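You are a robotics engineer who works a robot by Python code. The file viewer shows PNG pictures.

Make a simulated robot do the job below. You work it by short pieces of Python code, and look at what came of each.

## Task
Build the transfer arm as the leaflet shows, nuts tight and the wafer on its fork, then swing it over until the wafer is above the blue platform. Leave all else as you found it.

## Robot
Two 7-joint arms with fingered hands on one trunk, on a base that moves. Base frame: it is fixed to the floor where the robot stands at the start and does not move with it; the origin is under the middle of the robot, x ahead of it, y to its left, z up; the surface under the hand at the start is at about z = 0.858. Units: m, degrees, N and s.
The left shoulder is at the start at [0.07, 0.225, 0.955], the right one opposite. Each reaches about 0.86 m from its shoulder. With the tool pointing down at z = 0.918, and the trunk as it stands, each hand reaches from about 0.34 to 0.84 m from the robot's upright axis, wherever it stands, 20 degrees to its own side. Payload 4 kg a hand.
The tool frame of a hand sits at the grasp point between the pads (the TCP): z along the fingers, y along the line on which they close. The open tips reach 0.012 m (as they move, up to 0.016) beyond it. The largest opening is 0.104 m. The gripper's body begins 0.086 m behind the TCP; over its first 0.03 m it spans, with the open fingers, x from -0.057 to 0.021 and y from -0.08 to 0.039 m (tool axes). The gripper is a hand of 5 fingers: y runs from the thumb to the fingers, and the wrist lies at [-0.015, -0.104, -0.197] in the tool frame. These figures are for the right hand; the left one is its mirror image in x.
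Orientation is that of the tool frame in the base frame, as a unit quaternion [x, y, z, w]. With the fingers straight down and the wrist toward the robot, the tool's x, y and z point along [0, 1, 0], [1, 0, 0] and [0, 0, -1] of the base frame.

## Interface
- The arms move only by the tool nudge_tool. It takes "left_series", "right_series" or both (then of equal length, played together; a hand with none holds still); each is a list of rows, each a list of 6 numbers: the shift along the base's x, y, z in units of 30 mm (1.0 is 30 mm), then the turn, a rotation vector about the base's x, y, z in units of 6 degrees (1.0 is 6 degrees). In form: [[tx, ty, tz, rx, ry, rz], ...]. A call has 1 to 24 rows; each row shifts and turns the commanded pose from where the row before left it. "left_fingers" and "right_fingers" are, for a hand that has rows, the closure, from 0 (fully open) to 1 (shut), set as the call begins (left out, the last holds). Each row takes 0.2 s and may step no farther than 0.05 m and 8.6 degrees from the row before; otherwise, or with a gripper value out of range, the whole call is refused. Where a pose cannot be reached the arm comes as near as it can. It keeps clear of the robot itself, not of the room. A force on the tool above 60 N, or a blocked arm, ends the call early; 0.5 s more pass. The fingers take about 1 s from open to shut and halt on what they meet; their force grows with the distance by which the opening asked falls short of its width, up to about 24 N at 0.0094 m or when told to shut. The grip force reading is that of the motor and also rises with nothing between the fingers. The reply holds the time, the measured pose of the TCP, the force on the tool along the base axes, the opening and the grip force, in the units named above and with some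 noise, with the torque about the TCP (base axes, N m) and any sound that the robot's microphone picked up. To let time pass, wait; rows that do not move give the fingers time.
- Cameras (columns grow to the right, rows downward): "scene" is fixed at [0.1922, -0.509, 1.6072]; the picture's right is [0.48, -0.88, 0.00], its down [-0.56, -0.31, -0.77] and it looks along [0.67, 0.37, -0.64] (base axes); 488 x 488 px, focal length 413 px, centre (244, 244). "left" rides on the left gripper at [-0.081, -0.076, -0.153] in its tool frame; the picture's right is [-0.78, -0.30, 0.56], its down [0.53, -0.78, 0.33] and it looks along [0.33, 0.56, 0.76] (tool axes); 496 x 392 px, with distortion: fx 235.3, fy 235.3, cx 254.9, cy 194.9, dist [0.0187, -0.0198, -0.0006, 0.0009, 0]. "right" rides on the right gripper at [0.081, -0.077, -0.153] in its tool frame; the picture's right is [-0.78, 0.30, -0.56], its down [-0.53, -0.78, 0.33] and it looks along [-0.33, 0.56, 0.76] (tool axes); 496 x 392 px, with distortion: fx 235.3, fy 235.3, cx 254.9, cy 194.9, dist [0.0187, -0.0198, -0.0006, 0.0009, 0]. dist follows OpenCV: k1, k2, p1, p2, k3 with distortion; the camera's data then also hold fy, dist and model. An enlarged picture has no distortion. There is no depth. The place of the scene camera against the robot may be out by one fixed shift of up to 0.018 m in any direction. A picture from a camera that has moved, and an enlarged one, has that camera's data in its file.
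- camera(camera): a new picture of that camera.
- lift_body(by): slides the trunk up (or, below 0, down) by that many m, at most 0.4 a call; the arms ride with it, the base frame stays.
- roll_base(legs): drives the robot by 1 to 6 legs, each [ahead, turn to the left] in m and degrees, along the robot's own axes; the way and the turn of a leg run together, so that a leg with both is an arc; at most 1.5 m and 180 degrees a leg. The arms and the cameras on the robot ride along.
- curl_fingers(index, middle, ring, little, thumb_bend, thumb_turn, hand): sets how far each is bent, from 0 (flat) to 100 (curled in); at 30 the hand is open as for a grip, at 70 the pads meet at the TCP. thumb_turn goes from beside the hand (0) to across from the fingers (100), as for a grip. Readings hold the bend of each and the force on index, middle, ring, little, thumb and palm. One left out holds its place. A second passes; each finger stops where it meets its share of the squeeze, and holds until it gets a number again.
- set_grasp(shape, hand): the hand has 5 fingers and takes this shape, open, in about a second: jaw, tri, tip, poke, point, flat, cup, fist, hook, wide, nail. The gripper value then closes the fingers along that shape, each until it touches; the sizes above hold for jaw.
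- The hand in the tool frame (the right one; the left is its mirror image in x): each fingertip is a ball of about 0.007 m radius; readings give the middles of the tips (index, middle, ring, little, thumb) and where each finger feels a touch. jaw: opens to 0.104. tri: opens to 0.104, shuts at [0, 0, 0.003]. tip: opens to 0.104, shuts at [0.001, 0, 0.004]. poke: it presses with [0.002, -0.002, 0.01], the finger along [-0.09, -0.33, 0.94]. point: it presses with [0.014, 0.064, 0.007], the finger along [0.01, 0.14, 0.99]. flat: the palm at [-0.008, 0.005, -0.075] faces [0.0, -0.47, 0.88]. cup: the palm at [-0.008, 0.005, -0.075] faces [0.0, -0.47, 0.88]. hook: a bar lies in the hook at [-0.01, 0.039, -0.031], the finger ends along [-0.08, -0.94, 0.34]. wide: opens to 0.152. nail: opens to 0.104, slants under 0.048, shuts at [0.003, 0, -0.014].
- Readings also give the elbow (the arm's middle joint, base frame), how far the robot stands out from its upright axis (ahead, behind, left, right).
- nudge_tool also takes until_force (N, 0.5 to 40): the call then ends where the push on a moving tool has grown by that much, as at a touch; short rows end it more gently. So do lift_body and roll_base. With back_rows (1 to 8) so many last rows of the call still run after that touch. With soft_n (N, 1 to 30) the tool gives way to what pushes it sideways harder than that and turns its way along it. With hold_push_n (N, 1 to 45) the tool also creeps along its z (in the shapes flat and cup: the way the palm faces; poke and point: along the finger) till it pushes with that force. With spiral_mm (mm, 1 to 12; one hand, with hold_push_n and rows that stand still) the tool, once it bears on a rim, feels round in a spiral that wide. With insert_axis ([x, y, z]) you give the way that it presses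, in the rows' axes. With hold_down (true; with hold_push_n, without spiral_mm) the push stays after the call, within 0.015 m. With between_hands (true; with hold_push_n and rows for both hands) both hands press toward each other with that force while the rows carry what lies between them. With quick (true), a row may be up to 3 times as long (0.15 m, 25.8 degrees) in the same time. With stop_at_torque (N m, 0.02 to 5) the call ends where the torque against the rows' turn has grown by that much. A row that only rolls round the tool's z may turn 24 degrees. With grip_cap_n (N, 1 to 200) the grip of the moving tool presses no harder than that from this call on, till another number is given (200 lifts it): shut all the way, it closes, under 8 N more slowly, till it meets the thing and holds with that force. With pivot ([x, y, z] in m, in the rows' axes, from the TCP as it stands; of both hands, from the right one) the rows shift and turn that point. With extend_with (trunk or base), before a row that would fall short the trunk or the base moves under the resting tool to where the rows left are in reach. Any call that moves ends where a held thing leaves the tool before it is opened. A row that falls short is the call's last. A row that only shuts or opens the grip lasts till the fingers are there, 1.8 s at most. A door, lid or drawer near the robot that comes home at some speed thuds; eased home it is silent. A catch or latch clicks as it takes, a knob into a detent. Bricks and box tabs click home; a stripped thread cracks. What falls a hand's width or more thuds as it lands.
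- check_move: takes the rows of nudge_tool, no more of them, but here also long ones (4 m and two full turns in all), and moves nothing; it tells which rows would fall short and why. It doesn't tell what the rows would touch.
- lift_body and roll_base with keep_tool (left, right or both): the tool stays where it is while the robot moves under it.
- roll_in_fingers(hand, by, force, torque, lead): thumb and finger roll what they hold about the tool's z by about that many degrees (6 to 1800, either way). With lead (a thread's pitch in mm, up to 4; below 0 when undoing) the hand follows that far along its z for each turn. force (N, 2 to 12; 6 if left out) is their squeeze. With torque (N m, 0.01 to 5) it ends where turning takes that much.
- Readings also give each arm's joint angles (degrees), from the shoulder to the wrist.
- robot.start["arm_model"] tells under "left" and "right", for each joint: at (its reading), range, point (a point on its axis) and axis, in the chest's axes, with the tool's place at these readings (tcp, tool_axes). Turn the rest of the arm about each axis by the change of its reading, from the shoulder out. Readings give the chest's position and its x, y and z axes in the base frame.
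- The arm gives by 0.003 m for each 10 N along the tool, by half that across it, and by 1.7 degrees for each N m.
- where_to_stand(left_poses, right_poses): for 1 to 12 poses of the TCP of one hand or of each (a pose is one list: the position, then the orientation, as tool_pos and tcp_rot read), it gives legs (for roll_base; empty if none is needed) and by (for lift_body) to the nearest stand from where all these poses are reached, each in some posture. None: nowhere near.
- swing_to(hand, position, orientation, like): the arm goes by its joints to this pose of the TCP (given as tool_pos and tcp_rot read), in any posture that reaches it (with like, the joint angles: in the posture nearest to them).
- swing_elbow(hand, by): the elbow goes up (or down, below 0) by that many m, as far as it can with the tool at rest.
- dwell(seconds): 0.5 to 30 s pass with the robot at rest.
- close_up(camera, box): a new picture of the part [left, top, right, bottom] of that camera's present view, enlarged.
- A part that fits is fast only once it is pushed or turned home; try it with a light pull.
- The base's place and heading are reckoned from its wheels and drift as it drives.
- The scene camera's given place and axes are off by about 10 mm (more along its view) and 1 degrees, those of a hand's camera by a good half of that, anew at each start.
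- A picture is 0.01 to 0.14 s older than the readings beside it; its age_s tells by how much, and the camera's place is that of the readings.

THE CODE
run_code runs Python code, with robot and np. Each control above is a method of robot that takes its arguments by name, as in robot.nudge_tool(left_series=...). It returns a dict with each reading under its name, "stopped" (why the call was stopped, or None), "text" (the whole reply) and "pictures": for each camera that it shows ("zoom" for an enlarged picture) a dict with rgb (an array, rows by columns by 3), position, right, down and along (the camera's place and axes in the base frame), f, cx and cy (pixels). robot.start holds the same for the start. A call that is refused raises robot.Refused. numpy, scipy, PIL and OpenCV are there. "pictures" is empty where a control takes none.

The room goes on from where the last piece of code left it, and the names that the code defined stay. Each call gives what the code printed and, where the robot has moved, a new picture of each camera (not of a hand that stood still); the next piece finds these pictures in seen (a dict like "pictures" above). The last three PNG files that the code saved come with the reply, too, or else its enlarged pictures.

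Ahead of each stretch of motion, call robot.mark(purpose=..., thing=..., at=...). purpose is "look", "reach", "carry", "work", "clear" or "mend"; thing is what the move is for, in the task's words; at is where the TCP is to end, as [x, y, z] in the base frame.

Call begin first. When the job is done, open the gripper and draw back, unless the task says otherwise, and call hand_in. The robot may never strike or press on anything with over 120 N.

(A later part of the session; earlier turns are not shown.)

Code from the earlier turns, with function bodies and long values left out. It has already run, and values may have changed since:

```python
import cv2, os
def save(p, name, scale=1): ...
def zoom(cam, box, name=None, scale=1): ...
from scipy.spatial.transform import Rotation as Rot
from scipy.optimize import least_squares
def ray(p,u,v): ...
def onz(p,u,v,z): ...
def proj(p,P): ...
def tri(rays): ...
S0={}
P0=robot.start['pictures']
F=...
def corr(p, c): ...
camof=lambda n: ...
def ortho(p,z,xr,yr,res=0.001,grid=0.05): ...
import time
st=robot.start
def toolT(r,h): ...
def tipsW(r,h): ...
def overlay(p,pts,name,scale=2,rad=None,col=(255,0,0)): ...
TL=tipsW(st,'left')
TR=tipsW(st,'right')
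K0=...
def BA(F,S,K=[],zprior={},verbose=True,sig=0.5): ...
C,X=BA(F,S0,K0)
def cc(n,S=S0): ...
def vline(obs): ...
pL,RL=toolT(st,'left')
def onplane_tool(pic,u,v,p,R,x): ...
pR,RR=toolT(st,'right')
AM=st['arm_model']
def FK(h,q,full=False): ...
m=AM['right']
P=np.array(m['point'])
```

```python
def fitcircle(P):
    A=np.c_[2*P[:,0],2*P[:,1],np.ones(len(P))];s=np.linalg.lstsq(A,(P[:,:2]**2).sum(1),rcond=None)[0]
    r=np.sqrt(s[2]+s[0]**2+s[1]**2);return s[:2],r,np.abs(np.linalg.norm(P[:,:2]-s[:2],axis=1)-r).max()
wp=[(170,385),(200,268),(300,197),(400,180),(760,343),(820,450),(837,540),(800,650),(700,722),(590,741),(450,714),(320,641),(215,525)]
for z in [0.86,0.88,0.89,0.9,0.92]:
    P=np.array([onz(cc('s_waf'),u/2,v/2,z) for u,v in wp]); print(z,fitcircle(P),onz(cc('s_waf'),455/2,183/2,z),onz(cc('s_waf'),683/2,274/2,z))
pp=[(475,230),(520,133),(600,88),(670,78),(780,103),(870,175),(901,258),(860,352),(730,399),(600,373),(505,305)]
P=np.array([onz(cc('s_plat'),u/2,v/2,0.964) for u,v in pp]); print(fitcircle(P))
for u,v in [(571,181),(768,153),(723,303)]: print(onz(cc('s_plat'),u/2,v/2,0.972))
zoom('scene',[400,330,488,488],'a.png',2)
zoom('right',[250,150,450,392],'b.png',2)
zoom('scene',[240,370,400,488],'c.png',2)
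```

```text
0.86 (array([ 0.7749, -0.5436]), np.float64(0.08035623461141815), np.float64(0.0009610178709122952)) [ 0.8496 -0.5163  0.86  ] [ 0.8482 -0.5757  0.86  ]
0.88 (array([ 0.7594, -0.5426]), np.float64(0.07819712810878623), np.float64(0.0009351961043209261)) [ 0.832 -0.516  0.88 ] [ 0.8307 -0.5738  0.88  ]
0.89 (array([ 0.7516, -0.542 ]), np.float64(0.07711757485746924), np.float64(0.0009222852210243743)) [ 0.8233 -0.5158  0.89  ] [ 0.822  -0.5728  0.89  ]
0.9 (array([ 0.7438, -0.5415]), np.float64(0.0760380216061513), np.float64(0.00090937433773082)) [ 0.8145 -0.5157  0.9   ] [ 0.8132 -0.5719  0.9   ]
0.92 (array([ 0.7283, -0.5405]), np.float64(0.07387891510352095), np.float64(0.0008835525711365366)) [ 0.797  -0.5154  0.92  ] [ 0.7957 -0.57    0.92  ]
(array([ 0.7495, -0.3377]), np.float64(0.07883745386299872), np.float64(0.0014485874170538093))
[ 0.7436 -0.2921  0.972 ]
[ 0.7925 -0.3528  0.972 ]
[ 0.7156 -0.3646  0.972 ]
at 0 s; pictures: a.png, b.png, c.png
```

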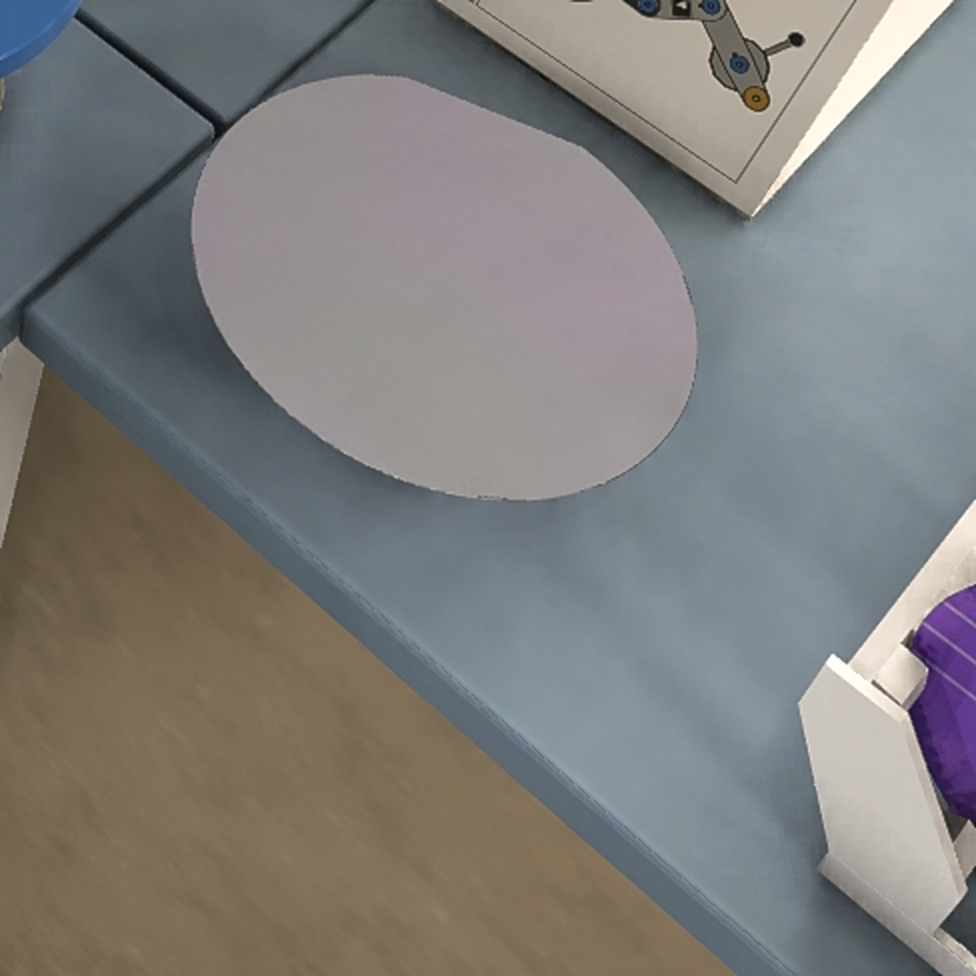

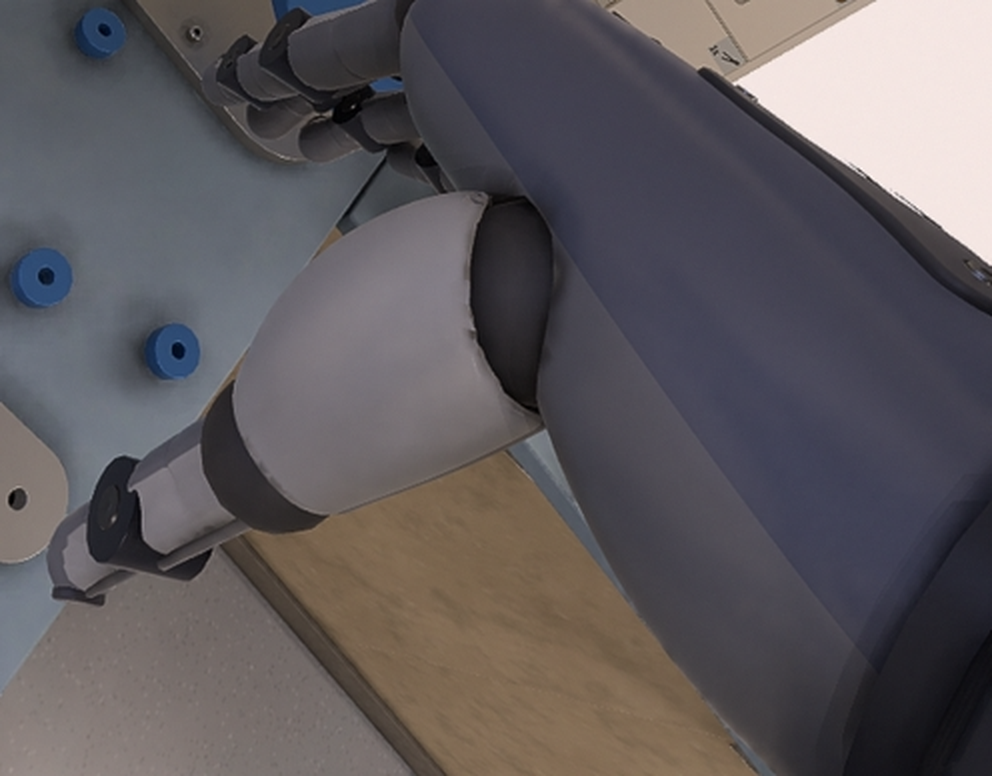

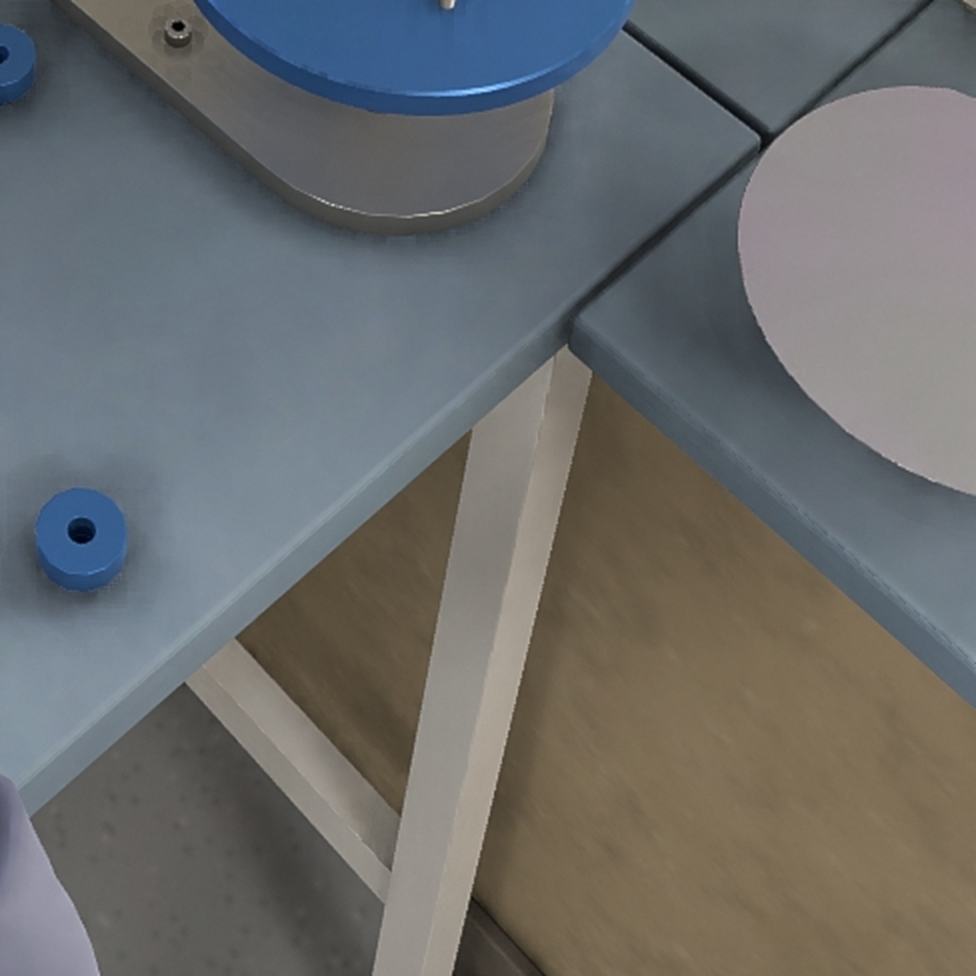

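```python
def Rz(a): return Rot.from_euler('z',a,degrees=True).as_matrix()
RD=np.array([[0,1,0],[1,0,0],[0,0,-1.]]).T
def Rtool(psi,pitch=0,roll=0):
    # psi heading of tool y; pitch>0: fingers point forward; roll>0: hand body leans to tool +x
    return Rz(psi)@RD@Rot.from_euler('x',-pitch,degrees=True).as_matrix()@Rot.from_euler('y',-roll,degrees=True).as_matrix()
print(Rtool(0,20,0)[:,2],Rtool(0,0,20)[:,2])
WR={'right':np.array([-0.015,-0.1045,-0.1972]),'left':np.array([0.015,-0.1045,-0.1972])}
def rodr(a,th):
    K=np.array([[0,-a[2],a[1]],[a[2],0,-a[0]],[-a[1],a[0],0]]);return np.eye(3)+np.sin(th)*K+(1-np.cos(th))*K@K
_M={h:(np.array(AM[h]['axis'])/np.linalg.norm(AM[h]['axis'],axis=1)[:,None],np.array(AM[h]['point']),np.array(AM[h]['at']),np.array(AM[h]['tcp']),np.array(AM[h]['tool_axes']).T,np.array(AM[h]['range'])) for h in AM}
def FK(h,q):
    ax,pt,at,tcp,A,_=_M[h];R=np.eye(3);t=np.zeros(3);pts=[];axs=[]
    for i in range(7):
        pts.append(R@pt[i]+t);axs.append(R@ax[i]);Ri=rodr(ax[i],np.radians(q[i]-at[i]));t=t+R@(pt[i]-Ri@pt[i]);R=R@Ri
    return R@tcp+t,R@A,np.array(pts),np.array(axs)
def IK(h,p,R,q0,it=60,center=0.0):
    rng=_M[h][5];q=np.array(q0,float);mid=rng.mean(1);half=(rng[:,1]-rng[:,0])/2
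    for k in range(it):
        pp,RR_,pts,axs=FK(h,q)
        e=np.r_[p-pp,0.2*Rot.from_matrix(R@RR_.T).as_rotvec()]
        J=np.r_[np.cross(axs,pp-pts).T,0.2*axs.T]
        Jp=J.T@np.linalg.inv(J@J.T+1e-4*np.eye(6))
        u=(q-mid)/half
        dq=Jp@e+(np.eye(7)-Jp@J)@(-center*u**5*(k<it-8))
        dq*=min(1,0.3/(np.abs(dq).max()+1e-9))
        q=np.clip(q+np.degrees(dq),rng[:,0],rng[:,1])
        if center==0 and np.linalg.norm(e)<2e-4: break
    pp,RR_,pts,axs=FK(h,q)
    err=np.linalg.norm(np.r_[p-pp,0.2*Rot.from_matrix(R@RR_.T).as_rotvec()])
    return q,err,pts
def tochest(p,R,stand):
    x,y,hd,z=stand;Q=Rz(hd).T
    return Q@(np.array(p)-[x,y,z]),Q@R
def fromchest(P,stand):
    x,y,hd,z=stand;return P@Rz(hd).T+[x,y,z]
def Rwafer(psi,thumb_up):
    f=np.array([np.cos(np.radians(psi)),np.sin(np.radians(psi)),0]);y=np.array([0,0,-1. if thumb_up else 1.]);return np.stack([np.cross(y,f),y,f],1)
KP={'sensor':([0.832,0.058,0.872],Rtool(7,0,-5)),'longpick':([0.551,0.052,0.866],Rtool(157)),'longplace':([0.843,-0.04,1.0],Rtool(32)),
'nut1':([0.856,-0.059,1.0],Rtool(10)),'brass':([0.918,0.045,0.878],Rtool(50,0,10)),'brassplace':([0.888,-0.11,1.01],Rtool(15)),
'shortpick':([0.462,-0.248,0.866],Rtool(-17)),'shortplace':([0.778,0.02,1.01],Rtool(102)),'forkpick':([0.66,-0.09,0.866],Rtool(-23)),'forkplace':([0.68,0.014,1.02],Rtool(70)),
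'nutC':([0.544,-0.323,0.87],Rtool(0)),'knob':([0.936,0.004,0.955],Rtool(0,15,0)),
'wpickD':([0.676,-0.54,0.91],Rwafer(10,False)),'wplaceD':([0.526,0.07,0.99],Rwafer(-10,False)),'wpickU':([0.676,-0.54,0.91],Rwafer(10,True)),'wplaceU':([0.526,0.07,0.99],Rwafer(-10,True))}
seeds=[[40,30,-30,70,40,-40,20],[60,50,-50,80,90,-60,-60],[20,20,0,80,0,60,0],[50,60,-60,70,-60,60,100],[60,40,-50,70,-100,60,-100],[50,50,-50,70,100,-60,100]]
def study(stand,keys=None):
    rng=_M['right'][5]
    for k,(p,R) in KP.items():
        if keys and k not in keys: continue
        pc,Rc=tochest(p,R,stand);best=None
        for s in seeds:
            q,e,pts=IK('right',pc,Rc,s,center=0.3)
            mg=np.minimum(q-rng[:,0],rng[:,1]-q).min()
            sc=mg-1e4*max(0,e-1e-3)
            if best is None or sc>best[0]: best=(sc,q,e,pts,mg)
        print('%-11s'%k,np.round(best[1]),'err %.3f margin %.0f'%(best[2],best[4]),'elbow',np.round(fromchest(best[3][3],stand),2))
t0=time.time();study((0.17,0,0,1.25));print(time.time()-t0)
```

```text
[ 0.342   0.     -0.9397] [ 0.     -0.342  -0.9397]
sensor      [ 62.   3. -76.  59.  33. -58.  57.] err 0.000 margin 26 elbow [ 0.53 -0.22  1.1 ]
longpick    [ 68.   9. -94.  79. -72.  78.  88.] err 0.000 margin 32 elbow [ 0.54 -0.26  1.13]
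longplace   [ 73.  21. -71.  73.  60. -62.  18.] err 0.000 margin 44 elbow [ 0.54 -0.33  1.17]
nut1        [  92.   20. -103.   74. -115.   54. -125.] err 0.000 margin 43 elbow [ 0.56 -0.32  1.26]
brass       [ 72. -17. -69.   2.  80. -38. -43.] err 0.018 margin 0 elbow [ 0.54 -0.11  1.16]
brassplace  [ 76.  23. -71.  66.  56. -63.  28.] err 0.000 margin 46 elbow [ 0.54 -0.34  1.18]
shortpick   [-36.  19.  -6. 144.  -9. -78.  36.] err 0.025 margin 0 elbow [ 0.07 -0.33  0.98]
shortplace  [ 86.  11. -91.  51. -57.  70. 111.] err 0.000 margin 34 elbow [ 0.57 -0.27  1.23]
forkpick    [  84.   23. -118.  109. -141.   82.  -55.] err 0.000 margin 23 elbow [ 0.55 -0.34  1.21]
forkplace   [ 69.  28. -69. 100.  75. -66.  -3.] err 0.000 margin 44 elbow [ 0.52 -0.36  1.15]
nutC        [-25.  40.   8. 133.  27. -68.  23.] err 0.000 margin 11 elbow [ 0.15 -0.44  1.01]
knob        [ 70.   2. -74.  49.  22. -54.  60.] err 0.000 margin 25 elbow [ 0.55 -0.22  1.14]
wpickD      [ 9. 36.  3. 33.  7. 85. 39.] err 0.000 margin 30 elbow [ 0.3  -0.42  0.99]
wplaceD     [   4.    1.  -79.   88. -123.  -91.   93.] err 0.000 margin 24 elbow [ 0.27 -0.21  0.92]
wpickU      [  3.  18.  47.  92.  53. -75. 125.] err 0.000 margin 40 elbow [ 0.27 -0.34  0.94]
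wplaceU     [  -8.  -16.  -68.  112.  -65.  -95. -128.] err 0.000 margin 7 elbow [ 0.2  -0.12  0.94]
5.512382984161377
at 0 s; pictures: none, as the robot has not moved
```

```python
TH=-21.5
tv=Rz(TH)@[1,0,0]; nv=Rz(TH)@[0,1,0]
def hd(a): return np.array([np.cos(np.radians(a)),np.sin(np.radians(a)),0])
def caps(a,b,ra,rb,n=5):
    s=np.linspace(0,1,n)[:,None];return np.c_[np.array(a)*(1-s)+np.array(b)*s,ra*(1-s)+rb*s]
def handmodel(gap,shape='tri'):
    g=gap/2+0.007;k=(g-0.007)/0.052;L=[]
    for i,(x,xm,zt) in enumerate([(0.006,0.008,0.004),(-0.011,-0.011,0.004),(-0.028,-0.029,0),(-0.043,-0.046,-0.015)]):
        mcp=[xm,0.032 if i<3 else 0.025,-0.077 if i<3 else -0.083]
        act=i<(2 if shape=='tri' else 1 if shape=='tip' else 4)
        if act or shape in('tri','tip'):
            kk=k if act else 1.0; gg=g if act else 0.059
            pip=[x,0.031+0.018*kk,-0.030+(zt-0.004)];tip=[x,gg,zt]
        L+= [caps(mcp,pip,0.012,0.011),caps(pip,tip,0.010,0.0075)]
    L+=[caps([0,-0.017,-0.09],[0,-0.02-0.022*k,-0.046],0.017,0.012),caps([0,-0.02-0.022*k,-0.046],[0,-g,0.002],0.011,0.008)]
    for x in [0.004,-0.018,-0.04]:
        L.append(caps([x,0.022,-0.084],[x*0.7-0.004,-0.045,-0.135],0.018,0.027))
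    L.append(caps([-0.015,-0.055,-0.135],[-0.015,-0.1045,-0.197],0.036,0.04))
    L.append(np.array([[0.085,-0.084,-0.162,0.027]]));L.append(caps([0.085,-0.09,-0.17],[0.01,-0.085,-0.17],0.012,0.012))
    return np.concatenate(L)
def dcyl(P,c,r,z0,z1):
    a=np.linalg.norm(P[:,:2]-np.array(c)[:2],axis=1)-r;b=np.maximum(z0-P[:,2],P[:,2]-z1)
    return np.where((a<0)&(b<0),np.maximum(a,b),np.hypot(np.maximum(a,0),np.maximum(b,0)))
def dbar(P,A,B,r,z0,z1):
    A=np.array(A)[:2];B=np.array(B)[:2];s=np.clip((P[:,:2]-A)@(B-A)/((B-A)@(B-A)),0,1)
    a=np.linalg.norm(P[:,:2]-A-s[:,None]*(B-A),axis=1)-r;b=np.maximum(z0-P[:,2],P[:,2]-z1)
    return np.where((a<0)&(b<0),np.maximum(a,b),np.hypot(np.maximum(a,0),np.maximum(b,0)))
W=dict(hub=np.array([0.856,-0.0593,0]),th1=121.,wallN=0.438,wallT=0.928,plat=np.array([0.7505,-0.3365,0]))
def obst(P,stage=0,swing=0):
    H=W['hub'];t1=W['th1']+swing;D={}
    t=P@tv;n=P@nv
    D['wall']=np.where(t>0.47,W['wallN']-n,np.minimum(W['wallN']+0.05-n,np.hypot(np.maximum(0.374-n,0),np.maximum(P[:,2]-0.932,0))))
    D['back']=np.hypot(np.maximum(W['wallT']-t,0),np.maximum(0.14-n,0))+np.minimum(W['wallT']-t,0)*(n>0.14)
    D['table']=np.hypot(np.maximum(P[:,2]-0.858,0),np.maximum(np.where(n>-0.15,0.41,0.80)-t,0))+np.minimum(P[:,2]-0.858,0)*(t>0.41)*(n>-0.15)
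    D['plate']=dbar(P,H,W['plat'],0.062,0.858,0.871)
    D['hub']=np.minimum(dcyl(P,H,0.04,0.858,0.94),dcyl(P,H,0.046,0.936,0.956))
    D['stud']=dcyl(P,H,0.004,0.95,0.983)
    K=H+0.1*hd(t1-83)
    D['knob']=np.minimum(dcyl(P,K,0.011,0.932,0.965),dbar(P,H,K,0.005,0.939,0.949))
    D['plat']=dcyl(P,W['plat'],0.08,0.95,0.972)
    if stage>=1:
        E=H+0.1*hd(t1);Pg=H-0.06*hd(t1)
        D['link1']=np.minimum(dbar(P,E,Pg,0.024,0.956,0.968),np.minimum(dcyl(P,E,0.004,0.96,0.996),dcyl(P,Pg,0.004,0.96,0.99)))
    if stage>=2: D['nut1']=dcyl(P,H,0.014,0.968,0.987)
    if stage>=3: D['brass']=dcyl(P,Pg,0.019,0.968,0.999)
    if stage>=4:
        E2=E+0.1*hd(t1+71);D['link2']=np.minimum(dbar(P,E,E2,0.024,0.968,0.98),dcyl(P,E2,0.004,0.97,1.008))
    if stage>=5: D['nut2']=dcyl(P,E,0.014,0.98,0.999)
    if stage>=6: D['sensor']=dcyl(P,E+0.045*hd(t1+71),0.02,0.98,1.004)
    return D
def clear(p,R,gap,stage=0,shape='tri',skip=('table',),swing=0,all=False):
    M=handmodel(gap,shape);P=p+M[:,:3]@R.T
    D={k:float((d-M[:,3]).min()) for k,d in obst(P,stage,swing).items() if k not in skip}
    if all: return {k:round(v,3) for k,v in D.items() if v<0.04}
    k=min(D,key=D.get);return D[k],k
sh=np.array([0.26,-0.225,1.15])
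for stage in [0,2]:
    out=[]
    for psi in range(-30,100,5):
        for pit in range(-10,31,5):
            for rol in range(-40,51,5):
                R=Rtool(psi,pit,rol);p=np.array([0.918,0.045,0.878])
                c,k=clear(p,R,0.054,stage,'tri');out.append((c,k,psi,pit,rol,np.linalg.norm(p+R@WR['right']-sh)))
    out.sort(key=lambda a:-a[0])
    print('stage',stage)
    for o in out[:12]: print(np.round(o[0],4),o[1:5],round(o[5],3))
    print('small tilt')
    for o in [o for o in out if abs(o[3])<=10 and abs(o[4])<=20][:6]: print(np.round(o[0],4),o[1:5],round(o[5],3))
```

```text
stage 0
0.0167 ('wall', 40, 30, 35) 0.545
0.0161 ('wall', 35, 30, 35) 0.55
0.0159 ('wall', 45, 30, 40) 0.543
0.0158 ('wall', 30, 30, 35) 0.558
0.0156 ('wall', 55, 30, 50) 0.542
0.0155 ('wall', 50, 30, 45) 0.542
0.0153 ('knob', 35, 30, 30) 0.546
0.0151 ('wall', 35, 25, 30) 0.551
0.0151 ('wall', 30, 25, 30) 0.557
0.015 ('wall', 40, 30, 40) 0.549
0.0149 ('knob', 30, 30, 30) 0.552
0.0147 ('hub', 40, 25, 30) 0.546
small tilt
0.0107 ('knob', 30, 10, 20) 0.58
0.0106 ('wall', 35, 10, 20) 0.576
0.0102 ('wall', 40, 10, 20) 0.575
0.0101 ('knob', 25, 10, 20) 0.584
0.0101 ('wall', 45, 10, 20) 0.574
0.0078 ('wall', 40, 5, 20) 0.587
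stage 2
0.0064 ('wall', 40, 0, 15) 0.606
0.0063 ('wall', 45, 0, 15) 0.606
0.0059 ('knob', 45, -5, 5) 0.634
0.0057 ('wall', 35, 0, 15) 0.606
0.0054 ('wall', 25, 0, 15) 0.611
0.0054 ('wall', 30, 0, 15) 0.608
0.0054 ('link1', 40, 5, 15) 0.591
0.0054 ('knob', 45, 0, 10) 0.612
0.0052 ('link1', 45, 5, 15) 0.592
0.0052 ('link1', 50, 5, 15) 0.594
0.0051 ('wall', 50, -5, 5) 0.638
0.005 ('wall', 50, 0, 10) 0.615
small tilt
0.0064 ('wall', 40, 0, 15) 0.606
0.0063 ('wall', 45, 0, 15) 0.606
0.0059 ('knob', 45, -5, 5) 0.634
0.0057 ('wall', 35, 0, 15) 0.606
0.0054 ('wall', 25, 0, 15) 0.611
0.0054 ('wall', 30, 0, 15) 0.608
at 0 s; pictures: none, as the robot has not moved
```

```python
def armspheres(h,q,stand,gap=0.104):
    p,R,pts,_=FK(h,q)
    M=handmodel(gap,'jaw').copy()
    if h=='left': M[:,0]*=-1
    A=np.concatenate([caps(pts[1],pts[3],0.06,0.05,7),caps(pts[3],pts[5],0.05,0.04,7),np.c_[p+M[:,:3]@R.T,M[:,3]]])
    A[:,:3]=fromchest(A[:,:3],stand);return A
def handcam(h,p,R):
    p0,R0=toolT(st,h);c=P0[h];q={k:v for k,v in c.items() if k!='rgb'}
    q['position']=p+R@(R0.T@(c['position']-p0))
    for k in('right','down','along'): q[k]=R@(R0.T@c[k])
    return q
ql0=np.array(st['left_joint angles'])
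for stand in [(0.15,0,5,1.22)]:
  for dq in [[0,0,0,0,0,0,0],[0,-20,0,0,0,0,0],[10,-20,-10,20,0,0,0],[10,-15,-25,30,20,5,0],[5,-15,-30,40,30,5,0],[15,-10,-35,45,35,5,0],[0,-10,-40,55,40,10,0]]:
    q=ql0+dq;A=armspheres('left',q,stand);p,R,pts,_=FK('left',q)
    pw=fromchest(p,stand);Rw=Rz(stand[2])@R;c=handcam('left',pw,Rw)
    print(dq,'n max %.3f'%(A[:,:3]@nv+A[:,3]).max(),'tcp',pw,'elb',fromchest(pts[3],stand),'z',Rw[:,2],'hub px',np.round(proj(c,[0.856,-0.059,0.96])),np.round(proj(c,[0.6,0.05,0.98])))
for s in [(0.15,0,5,1.2),(0.12,0,12,1.2)]:
    print(s);study(s)
```

```text
[0, 0, 0, 0, 0, 0, 0] n max 0.528 tcp [0.7223 0.1988 1.4253] elb [0.4771 0.3253 1.3731] z [-0.0014 -0.0002 -1.    ] hub px [455. 176.] [482. 318.]
[0, -20, 0, 0, 0, 0, 0] n max 0.427 tcp [0.6849 0.0095 1.3992] elb [0.4913 0.2114 1.3752] z [ 0.0092  0.1512 -0.9885] hub px [356. 185.] [408. 308.]
[10, -20, -10, 20, 0, 0, 0] n max 0.412 tcp [ 0.6108 -0.0303  1.4404] elb [0.4618 0.2068 1.4206] z [ 0.4001  0.4042 -0.8226] hub px [427. 190.] [519. 318.]
[10, -15, -25, 30, 20, 5, 0] n max 0.438 tcp [ 0.5976 -0.0167  1.338 ] elb [0.4645 0.2336 1.4184] z [ 0.2641  0.5591 -0.7859] hub px [348. 135.] [455. 226.]
[5, -15, -30, 40, 30, 5, 0] n max 0.445 tcp [ 0.5556 -0.0079  1.2478] elb [0.4816 0.2347 1.3932] z [ 0.1678  0.6668 -0.7261] hub px [260. 127.] [365. 187.]
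[15, -10, -35, 45, 35, 5, 0] n max 0.456 tcp [0.5445 0.0367 1.2798] elb [0.4464 0.2602 1.4384] z [ 0.1971  0.7416 -0.6412] hub px [276.  81.] [385. 135.]
[0, -10, -40, 55, 40, 10, 0] n max 0.477 tcp [0.505  0.0486 1.1453] elb [0.495  0.2643 1.3651] z [ 0.065   0.7774 -0.6256] hub px [149. 132.] [261. 165.]
(0.15, 0, 5, 1.2)
sensor      [ 67.  11. -75.  65.  38. -63.  58.] err 0.000 margin 34 elbow [ 0.55 -0.23  1.08]
longpick    [ 75.  16. -94.  85. -66.  78.  91.] err 0.000 margin 37 elbow [ 0.56 -0.26  1.12]
longplace   [ 78.  27. -71.  74.  65. -65.  18.] err 0.000 margin 50 elbow [ 0.55 -0.33  1.15]
nut1        [ 82.  27. -76.  75.  55. -70.  45.] err 0.000 margin 45 elbow [ 0.55 -0.32  1.16]
brass       [ 76.  -7. -63.  13.  70. -45. -35.] err 0.000 margin 11 elbow [ 0.55 -0.13  1.13]
brassplace  [ 81.  29. -71.  67.  60. -67.  27.] err 0.000 margin 48 elbow [ 0.55 -0.34  1.16]
shortpick   [-34.  15.   3. 144.  -4. -89.  31.] err 0.087 margin 0 elbow [ 0.09 -0.32  0.92]
shortplace  [ 91.  17. -92.  52. -55.  73. 113.] err 0.000 margin 40 elbow [ 0.57 -0.27  1.21]
forkpick    [  89.   31. -115.  115. -135.   85.  -58.] err 0.000 margin 29 elbow [ 0.54 -0.35  1.19]
forkplace   [ 76.  34. -68. 101.  81. -69.  -2.] err 0.000 margin 43 elbow [ 0.53 -0.36  1.14]
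nutC        [-30.  47.  19. 138.  34. -72.  30.] err 0.000 margin 6 elbow [ 0.17 -0.47  1.  ]
knob        [ 74.   9. -73.  54.  27. -59.  59.] err 0.000 margin 32 elbow [ 0.56 -0.22  1.12]
wpickD      [-4. 40. 14. 51. 11. 73. 39.] err 0.000 margin 42 elbow [ 0.26 -0.43  0.95]
wplaceD     [   6.    4.  -75.   98. -121.  -87.   85.] err 0.000 margin 27 elbow [ 0.28 -0.22  0.87]
wpickU      [  58.   99.  -98.   96.   24.    7. -118.] err 0.000 margin 48 elbow [ 0.24 -0.55  1.21]
wplaceU     [ 103.  -20. -115.  118. -117.  106.  154.] err 0.000 margin 3 elbow [ 0.53 -0.06  1.26]
(0.12, 0, 12, 1.2)
sensor      [ 67.  19. -73.  66.  39. -62.  57.] err 0.000 margin 42 elbow [ 0.54 -0.23  1.08]
longpick    [ 75.  25. -93.  86. -65.  78.  90.] err 0.000 margin 37 elbow [ 0.55 -0.26  1.12]
longplace   [ 77.  35. -68.  74.  66. -65.  17.] err 0.000 margin 50 elbow [ 0.54 -0.32  1.15]
nut1        [ 80.  35. -74.  75.  55. -70.  43.] err 0.000 margin 45 elbow [ 0.54 -0.32  1.16]
brass       [ 76.   0. -59.  12.  70. -46. -37.] err 0.000 margin 10 elbow [ 0.55 -0.12  1.13]
brassplace  [ 80.  37. -69.  66.  61. -66.  25.] err 0.000 margin 49 elbow [ 0.54 -0.33  1.16]
shortpick   [-35.  13.  13. 144.  -0. -89.  31.] err 0.080 margin 0 elbow [ 0.09 -0.32  0.93]
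shortplace  [ 91.  25. -90.  52. -56.  75. 113.] err 0.000 margin 40 elbow [ 0.56 -0.26  1.2 ]
forkpick    [  87.   41. -112.  115. -137.   86.  -61.] err 0.000 margin 27 elbow [ 0.53 -0.35  1.18]
forkplace   [ 73.  42. -64. 101.  82. -69.  -3.] err 0.000 margin 43 elbow [ 0.52 -0.36  1.13]
nutC        [-30.  35.  30. 136.  35. -77.  18.] err 0.000 margin 8 elbow [ 0.16 -0.42  0.96]
knob        [ 73.  17. -71.  54.  27. -58.  57.] err 0.000 margin 40 elbow [ 0.55 -0.22  1.12]
wpickD      [-7. 40. 22. 46. 11. 75. 41.] err 0.000 margin 40 elbow [ 0.27 -0.42  0.95]
wplaceD     [   5.    6.  -68.  100. -120.  -87.   85.] err 0.000 margin 28 elbow [ 0.28 -0.22  0.87]
wpickU      [  -0.  106.  -60.   93. -102.  -24.   23.] err 0.000 margin 41 elbow [ 0.31 -0.52  1.27]
wplaceU     [ 104.  -12. -118.  120. -117.  104.  156.] err 0.000 margin 11 elbow [ 0.52 -0.06  1.27]
at 0 s; pictures: none, as the robot has not moved
```

```python
z=zoom('right',[0,290,130,392],'a.png',2)
c=corr(P0['right'],C[2])
for zz in [0.1,0.2,0.3]:
    print(zz,[np.round(np.linalg.norm(onz(c,u,v,zz)[:2]),3) for u,v in [(0,321),(28,340),(50,375)]],onz(c,28,340,zz))
print('hinge',tri([ray(cc('s_left'),45/2,428/2),ray(cc('l_sill'),150/2,430/2)]))
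qr0=np.array(st['right_joint angles']);S_start=(0,0,0,0.9553);S_A=(0.17,0,0,1.30)
AR=armspheres('right',qr0,S_start)
for dq in [[0,-14,0,0,0,0,0],[6,-18,0,0,0,0,0],[10,-18,0,0,0,0,0],[10,-18,0,5,0,4,-10]]:
    q=ql0+dq;cl=9;nm=0
    for s in np.linspace(0,1,8):
        A=armspheres('left',ql0+s*np.array(dq),S_start)
        cl=min(cl,(np.linalg.norm(A[:,None,:3]-AR[None,:,:3],axis=2)-A[:,None,3]-AR[None,:,3]).min());nm=max(nm,(A[:,:3]@nv+A[:,3]).max())
    A=armspheres('left',q,S_A);p,R,pts,_=FK('left',q);cam=handcam('left',fromchest(p,S_A),R)
    print(dq,'to right arm %.3f'%cl,'n on way %.3f'%nm,'n after %.3f'%(A[:,:3]@nv+A[:,3]).max(),'t max %.3f'%(A[:,:3]@tv+A[:,3]).max(),fromchest(p,S_A),cam['position'],[np.round(proj(cam,P)) for P in([0.856,-0.059,0.96],[0.58,0.05,0.98],[0.75,-0.34,0.97],[0.736,-0.54,0.91])])
study(S_A)
```

```text
0.1 [np.float64(0.275), np.float64(0.265), np.float64(0.266)] [ 0.2531 -0.0779  0.1   ]
0.2 [np.float64(0.287), np.float64(0.281), np.float64(0.278)] [ 0.268  -0.0837  0.2   ]
0.3 [np.float64(0.3), np.float64(0.297), np.float64(0.292)] [ 0.283  -0.0894  0.3   ]
hinge (array([0.5954, 0.3018, 1.0903]), [0.0004340963442818253, 0.0004340963442817893])
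[0, -14, 0, 0, 0, 0, 0] to right arm 0.055 n on way 0.455 n after 0.445 t max 0.736 [0.7259 0.0161 1.4899] [ 0.6322 -0.0629  1.6344] [array([375., 209.]), array([435., 336.]), array([519., 145.]), array([590.,  91.])]
[6, -18, 0, 0, 0, 0, 0] to right arm 0.051 n on way 0.455 n after 0.417 t max 0.716 [ 0.6899 -0.0197  1.5313] [ 0.577  -0.097   1.6624] [array([380., 224.]), array([443., 348.]), array([510., 160.]), array([581., 102.])]
[10, -18, 0, 0, 0, 0, 0] to right arm 0.076 n on way 0.455 n after 0.412 t max 0.700 [ 0.6727 -0.0197  1.5622] [ 0.5509 -0.097   1.685 ] [array([392., 233.]), array([456., 357.]), array([522., 171.]), array([592., 115.])]
[10, -18, 0, 5, 0, 4, -10] to right arm 0.073 n on way 0.455 n after 0.412 t max 0.698 [ 0.6645 -0.0365  1.5711] [ 0.515  -0.1     1.6686] [array([420., 241.]), array([526., 365.]), array([533., 149.]), array([585.,  79.])]
sensor      [ 58.   0. -75.  51.  30. -52.  56.] err 0.000 margin 23 elbow [ 0.52 -0.21  1.13]
longpick    [ 62.   8. -93.  73. -77.  78.  84.] err 0.000 margin 31 elbow [ 0.53 -0.25  1.14]
longplace   [ 68.  20. -70.  71.  56. -58.  17.] err 0.000 margin 43 elbow [ 0.54 -0.32  1.19]
nut1        [  87.   19. -104.   72. -120.   50. -122.] err 0.000 margin 42 elbow [ 0.56 -0.32  1.28]
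brass       [ 67. -17. -75.   2.  86. -33. -46.] err 0.041 margin 0 elbow [ 0.53 -0.11  1.18]
brassplace  [ 70.  22. -70.  64.  52. -59.  28.] err 0.000 margin 45 elbow [ 0.54 -0.33  1.2 ]
shortpick   [-38.  21.  -8. 139. -12. -68.  41.] err 0.000 margin 5 elbow [ 0.07 -0.34  1.04]
shortplace  [ 81.   9. -90.  48. -61.  68. 108.] err 0.000 margin 32 elbow [ 0.56 -0.26  1.25]
forkpick    [ 10.   4. -34. 103. -22. -89.  54.] err 0.000 margin 26 elbow [ 0.31 -0.24  0.98]
forkplace   [ 62.  27. -68.  99.  70. -65.  -6.] err 0.000 margin 45 elbow [ 0.51 -0.36  1.16]
nutC        [-26.  33.   6. 126.  22. -62.  17.] err 0.000 margin 18 elbow [ 0.14 -0.41  1.04]
knob        [ 66.  -1. -74.  42.  18. -48.  62.] err 0.000 margin 22 elbow [ 0.54 -0.2   1.17]
wpickD      [ 25.  33.  -5.   2.   4. 101.  39.] err 0.017 margin 0 elbow [ 0.38 -0.41  1.06]
wplaceD     [   3.   -1.  -78.   76. -124.  -95.  101.] err 0.000 margin 20 elbow [ 0.26 -0.2   0.97]
wpickU      [ -12.   76.  -26.   84.   -3.    7. -105.] err 0.000 margin 54 elbow [ 0.24 -0.54  1.21]
wplaceU     [  -8.  -12.  -68.  107.  -63.  -91. -120.] err 0.000 margin 11 elbow [ 0.2  -0.14  0.98]
at 0 s; pictures: a.png
```

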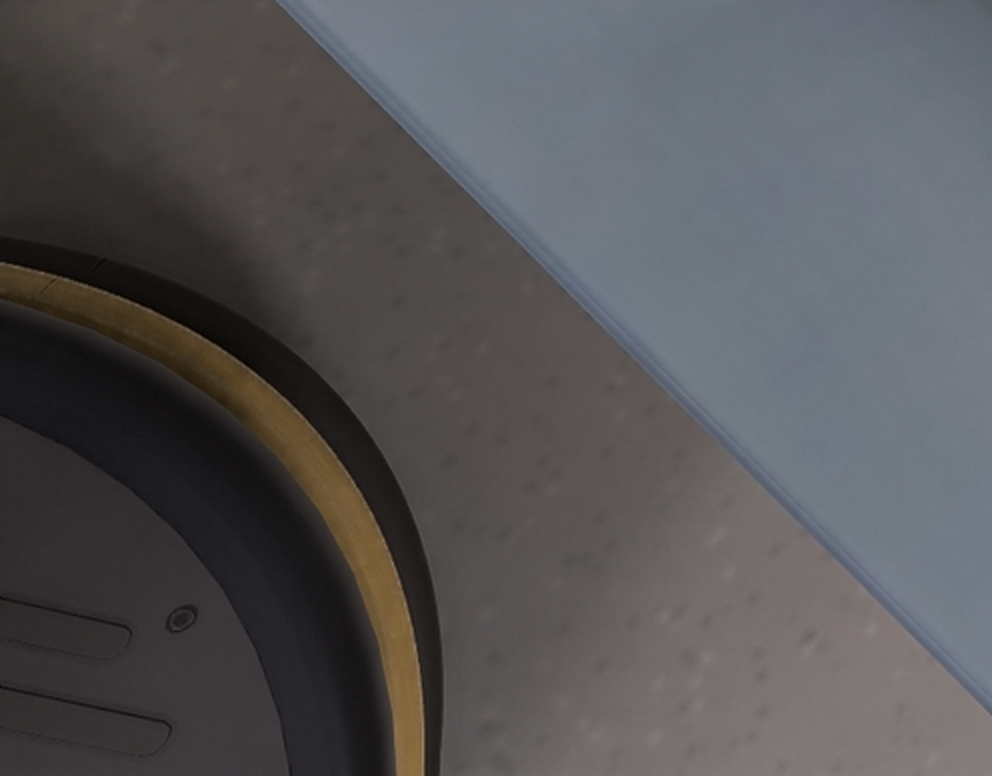

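```python
LOG=[]
def show(r,h='right'):
    global last
    last=r;LOG.append({k:v for k,v in r.items() if k!='pictures'})
    print('t',r['time_s'],'stopped',r['stopped'])
    for k in ['tool_pos','tcp_rot','contact_force','moment','finger_gap','grasp_force','finger forces','joint angles','elbow']:
        print(' ',k,r.get(h+'_'+k),end=';')
    print()
    known=('left_','right_','time_s','trunk travel','robot x','stands out','chest ')
    for l in r['text'].split('\n'):
        if l and not l.startswith(known): print('  >',l)
ql=ql0+np.array([8,-20,0,0,0,3,0])
p,R,_,_=FK('left',ql);p=fromchest(p,S_start)
robot.mark(purpose='clear',thing='left hand away from the wall',at=p.tolist())
r=robot.swing_to(hand='left',position=p.tolist(),orientation=Rot.from_matrix(R).as_quat().tolist(),like=ql.tolist());show(r,'left')
if r['stopped'] is None and abs(r['left_joint angles'][1]-ql[1])<6:
    robot.mark(purpose='reach',thing='sensor in the corner',at=[0.659,-0.2155,1.065])
    r=robot.lift_body(by=0.345,keep_tool='right');show(r)
print(r['text'])
```

```text
t 1.6 stopped None
  tool_pos [0.5105, -0.0469, 1.2015];  tcp_rot [0.807, 0.58, 0.114, 0.008];  contact_force [0.0, -0.3, -0.3];  moment [0.02, -0.01, -0.01];  finger_gap 0.1034;  grasp_force 0.1;  finger forces [0.0, 0.0, 0.0, 0.0, 0.0, 0.0];  joint angles [139.7, 2.2, -81.3, 57.1, 91.6, -94.5, 35.9];  elbow [0.2844, 0.2196, 1.2085];
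time_s: 1.6
left_tool_pos: [0.5105, -0.0469, 1.2015]
left_tcp_rot: [0.807, 0.58, 0.114, 0.008]
left_contact_force: [0.0, -0.3, -0.3]
left_moment: [0.02, -0.01, -0.01]
left_finger_gap: 0.1034
left_grasp_force: 0.1
left_shape: jaw
left_bend: [30.0, 30.0, 30.0, 30.0, 30.0, 97.0]
left_finger forces: [0.0, 0.0, 0.0, 0.0, 0.0, 0.0]
left_fingertips: [[-0.0057, 0.058, 0.0023], [0.0111, 0.0587, 0.0047], [0.028, 0.0599, 0.0005], [0.0427, 0.0568, -0.0189], [0.0002, -0.059, 0.0024]]
left_joint angles: [139.7, 2.2, -81.3, 57.1, 91.6, -94.5, 35.9]
left_elbow: [0.2844, 0.2196, 1.2085]
right_tool_pos: [0.4892, -0.2155, 1.0645]
right_tcp_rot: [0.708, 0.707, -0.001, 0.0]
right_contact_force: [-0.5, 0.8, -0.1]
right_moment: [0.01, -0.04, 0.01]
right_finger_gap: 0.1036
right_grasp_force: 0.2
right_shape: jaw
right_bend: [30.0, 30.0, 30.0, 30.0, 30.0, 97.0]
right_finger forces: [0.0, 0.1, 0.0, 0.1, 0.1, 0.0]
right_fingertips: [[0.0057, 0.0576, 0.0033], [-0.0117, 0.0592, 0.0039], [-0.0275, 0.0586, 0.0001], [-0.0428, 0.0573, -0.0193], [0.0002, -0.0594, 0.0017]]
right_joint angles: [107.5, 42.8, -53.0, 100.8, 79.3, -115.2, 51.0]
right_elbow: [0.3095, -0.4357, 1.0416]
trunk travel left (down, up): [-0.45, 0.49]
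robot x, y, heading: [-0.0008, 0.0005, 0.1]
stands out: [0.584, 0.27, 0.308, 0.518]
chest position: [-0.0003, -0.0001, 0.9548]
chest axes: [[1.0, 0.0001, -0.0004], [-0.0001, 1.0, 0.0], [0.0004, 0.0, 1.0]]
at 2 s; pictures: scene, left
```

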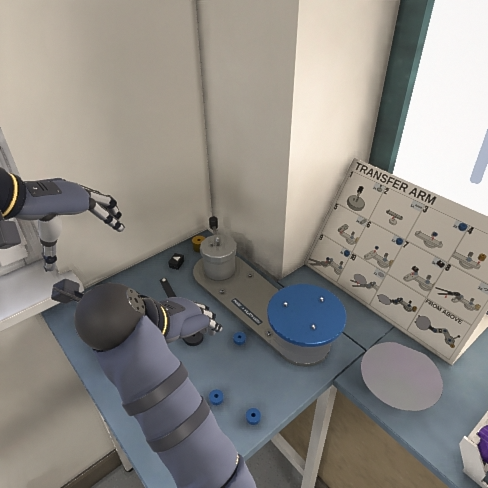

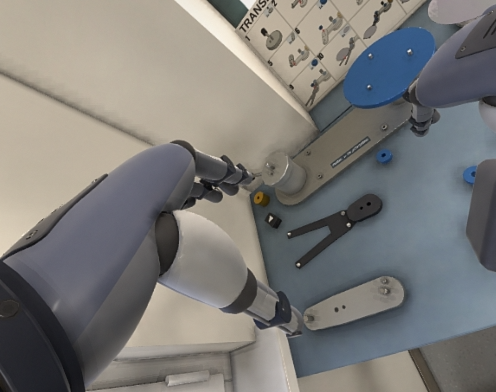

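```python
from scipy.ndimage import map_coordinates, gaussian_filter
from scipy.optimize import minimize
CAL={'scene':C[0].copy(),'left':C[1].copy(),'right':C[2].copy()}
EPOCH=0;SHOT=0
def zoomat(cam,P,base=None,mag=6):
    if base is None: base=robot.camera(camera=cam)['pictures'][cam]
    u,v=proj(corr(base,CAL[cam]),P);H,Wd=base['rgb'].shape[:2]
    w,h=Wd/mag/2,H/mag/2
    if not(2<u<Wd-2 and 2<v<H-2) or (np.array(P)-base['position'])@base['along']<0.02: return None
    u=np.clip(u,w,Wd-w);v=np.clip(v,h,H-h)
    z=zoom(cam,[int(round(u-w)),int(round(v-h)),int(round(u+w)),int(round(v+h))]);z['cam']=cam;z['epoch']=EPOCH;z['t']=last['time_s'];return z
def cz(z): return corr(z,CAL[z['cam']])
def rect(c,P,half,res):
    n=int(half/res);s=np.arange(-n,n+1)*res
    G=np.stack(np.broadcast_arrays(P[0]-s[:,None],P[1]-s[None,:],P[2]),-1)
    uv=(proj(c,G.reshape(-1,3))-0.5).reshape(2*n+1,2*n+1,2).astype(np.float32)
    return cv2.remap(c['rgb'],uv[...,0],uv[...,1],cv2.INTER_CUBIC),n
def findcircle(c,P,r,search=0.004,rtol=0.15,sign=0,arc=None):
    P=np.array(P,float);res=max(r/40,0.00008);im,n=rect(c,P,max(r*1.5+search,0.009),res)
    I=gaussian_filter(np.log(im.astype(float)+25),(1.6,1.6,0));gi=np.gradient(I,axis=0);gj=np.gradient(I,axis=1)
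    a=np.linspace(0,2*np.pi,60,endpoint=False) if arc is None else np.radians(np.linspace(arc[0],arc[1],40))
    ca,sa=-np.cos(a),-np.sin(a)
    def sc(ci,cj,rr):
        ii=np.asarray(ci)[...,None]+np.asarray(rr)[...,None]*ca;jj=np.asarray(cj)[...,None]+np.asarray(rr)[...,None]*sa
        g=np.stack([map_coordinates(gi[...,k],[ii,jj],order=1)*ca+map_coordinates(gj[...,k],[ii,jj],order=1)*sa for k in range(3)],-1)
        m=np.linalg.norm(g,axis=-1) if sign==0 else np.maximum(sign*g.mean(-1),0)
        return np.sqrt(m+1e-5).mean(-1)
    s=np.arange(-search/res,search/res+1,2.0);rs=np.arange(r*(1-rtol),r*(1+rtol)+1e-9,2*res)/res
    A,B,Rr=np.meshgrid(n+s,n+s,rs,indexing='ij');S=sc(A,B,Rr);k=np.unravel_index(S.argmax(),S.shape)
    x0=np.array([A[k],B[k],Rr[k]])
    x=minimize(lambda x:-sc(*x),x0,method='Nelder-Mead',options=dict(xatol=0.02,fatol=1e-7,initial_simplex=np.r_[[x0],x0+np.eye(3)])).x
    Q=np.array([P[0]-(x[0]-n)*res,P[1]-(x[1]-n)*res,P[2]])
    vis=np.ascontiguousarray(im);cv2.circle(vis,(int(x[1]*16),int(x[0]*16)),int(x[2]*16),(255,0,0),1,cv2.LINE_AA,4)
    return Q,x[2]*res,cv2.resize(vis,(160,160),interpolation=cv2.INTER_AREA)
def sheet(tiles,name,cols=6):
    if not tiles: return
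    h,w=tiles[0].shape[:2];rows=(len(tiles)+cols-1)//cols;im=np.zeros((rows*h,min(cols,len(tiles))*w,3),np.uint8)
    for i,t in enumerate(tiles): im[i//cols*h:i//cols*h+h,i%cols*w:i%cols*w+w]=t
    save(im,name)
LM={'nutA':(X['nutA'],0.0043),'nutB':(X['nutB'],0.0043),'nutC':(X['nutC'],0.0043),'brass':(X['brass'],0.0047),
    'fk_big':(X['fk_big'],0.0043),'fk_small':(X['fk_small'],0.0033),'l1_big':(np.array([0.560,0.0735,0.871]),0.0043),'l1_small':(np.array([0.554,0.0585,0.871]),0.0033),
    'l2_big':(np.array([0.4537,-0.2743,0.871]),0.0043),'l2_small':(np.array([0.4585,-0.259,0.871]),0.0033),
    'screw1':(X['screw1'],0.002),'screw2':(X['screw2'],0.002),'screw3':(X['screw3'],0.002)}
OBS=[]
def measure(cam,names,name='a.png',search=0.003):
    base=robot.camera(camera=cam)['pictures'][cam];out={};tiles=[]
    for k in names:
        P,r=LM[k];z=zoomat(cam,P,base)
        if z is None: continue
        c=cz(z);Q,rr,vis=findcircle(c,P,r,search,sign=1)
        cv2.putText(vis,k,(2,12),0,0.45,(255,255,0),1);tiles.append(vis)
        out[k]=({kk:v for kk,v in z.items() if kk!='rgb'},proj(c,Q));print(k,Q,'d',np.round((Q-P)[:2]*1000,1),'r %.2f'%(rr*1000))
    sheet(tiles,name);return out
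def keep(out,names=None,drop=()):
    for k,(z,uv) in out.items():
        if (names is None or k in names) and k not in drop: OBS.append((k,z,uv))
oL=measure('left',['nutA','brass','fk_big','fk_small','l1_big','l1_small','screw1','screw2','screw3','nutB'],'a.png')
oR=measure('right',['nutA','nutB','nutC','fk_big','fk_small','l2_big','l2_small','screw1','screw2','screw3'],'b.png')
oS=measure('scene',['nutA','nutB','nutC','brass','screw1','screw2','screw3'],'c.png')
print([robot.camera(camera='left')['pictures']['left']['position'] for i in range(3)])
```

```text
nutA [ 0.6888 -0.2131  0.8769] d [-0.  -0.3] r 4.19
brass [0.9186 0.0445 0.8902] d [ 0.8 -0.8] r 5.00
fk_big [ 0.6485 -0.1184  0.8712] d [-0.  -0.1] r 4.15
fk_small [ 0.6548 -0.1037  0.8709] d [ 0. -0.] r 3.16
l1_big [0.5613 0.0749 0.871 ] d [1.3 1.4] r 4.32
l1_small [0.5551 0.06   0.871 ] d [1.1 1.5] r 3.31
screw1 [ 0.7907 -0.1084  0.8781] d [ 0.5 -0.7] r 2.31
screw2 [ 0.8748 -0.1409  0.878 ] d [ 0.6 -0.9] r 2.27
screw3 [ 0.7308 -0.2658  0.8768] d [ 0.3 -1.1] r 2.38
nutB [ 0.5448 -0.2419  0.8774] d [0.4 0.4] r 4.19
nutA [ 0.6889 -0.2131  0.8769] d [ 0.1 -0.3] r 4.16
nutB [ 0.5446 -0.2424  0.8774] d [ 0.2 -0.2] r 4.28
nutC [ 0.5446 -0.3232  0.8771] d [ 0.2 -0.3] r 4.23
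fk_big [ 0.6485 -0.1185  0.8712] d [-0.  -0.1] r 4.18
fk_small [ 0.6548 -0.1036  0.8709] d [0.1 0.1] r 3.16
l2_big [ 0.4539 -0.2743  0.871 ] d [ 0.2 -0. ] r 4.23
l2_small [ 0.4588 -0.259   0.871 ] d [0.3 0. ] r 3.27
screw1 [ 0.7908 -0.1079  0.8781] d [ 0.6 -0.1] r 2.36
screw2 [ 0.8747 -0.1403  0.878 ] d [ 0.5 -0.3] r 2.30
screw3 [ 0.7312 -0.2657  0.8768] d [ 0.7 -1.1] r 2.33
nutA [ 0.6887 -0.2128  0.8769] d [-0.1 -0. ] r 4.15
nutB [ 0.5443 -0.2425  0.8774] d [-0.1 -0.3] r 4.22
nutC [ 0.5443 -0.3232  0.8771] d [-0.1 -0.2] r 4.22
brass [0.9178 0.0451 0.8902] d [-0.1 -0.1] r 4.97
screw1 [ 0.7904 -0.1078  0.8781] d [ 0.2 -0. ] r 2.30
screw2 [ 0.8743 -0.1401  0.878 ] d [ 0.  -0.1] r 2.24
screw3 [ 0.7307 -0.2645  0.8768] d [0.2 0.1] r 2.27
[array([ 0.3843, -0.1148,  1.3252]), array([ 0.3843, -0.1148,  1.3252]), array([ 0.3843, -0.1148,  1.3252])]
at 2 s; pictures: a.png, b.png, c.png
```

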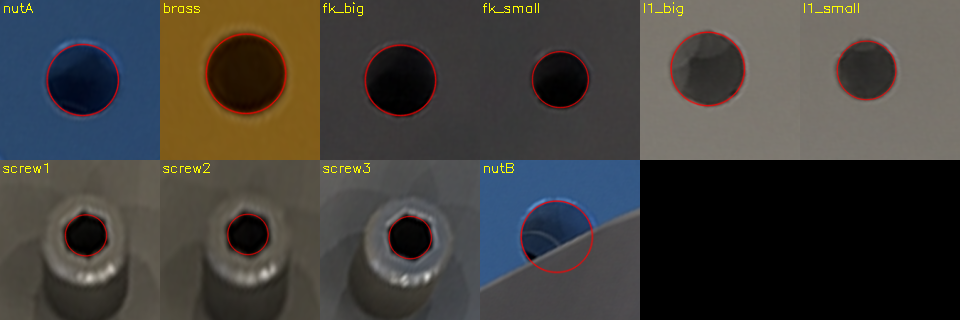

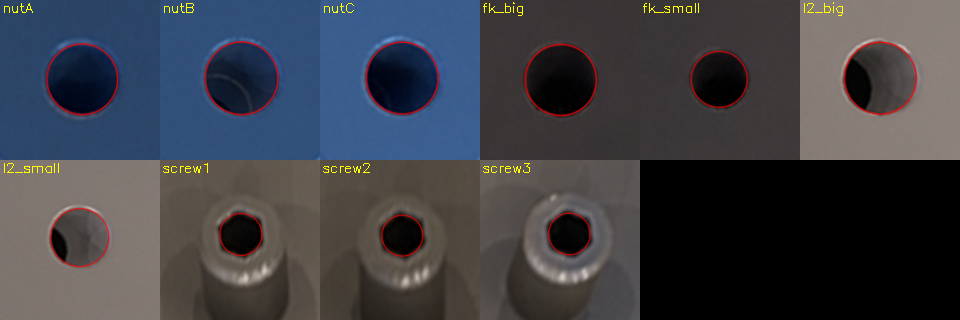

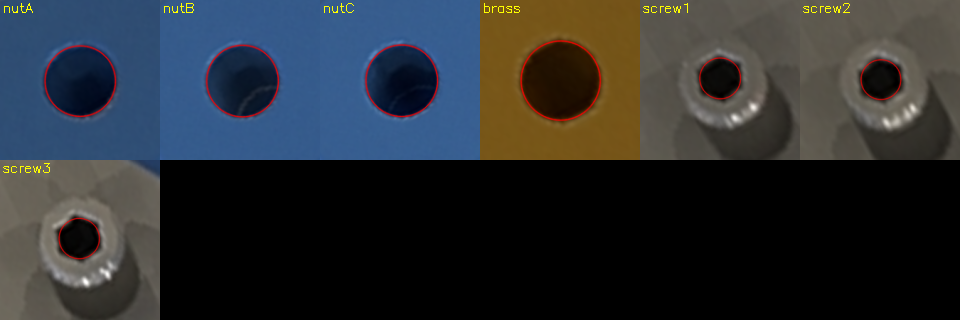

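```python
keep(oL,drop=['nutB']);keep(oR);keep(oS)
S1={}
S1['l_waf']=zoom('left',[396,0,496,78],'a.png',2)
S1['l_hub']=zoom('left',[238,145,321,210],'b.png',2)
S1['l_long']=zoom('left',[300,260,415,345],'c.png',2)
S1['l_sens']=zoom('left',[240,185,323,250])
S1['l_fork']=zoom('left',[280,185,390,272])
```

```text
at 2 s; pictures: a.png, b.png, c.png
```

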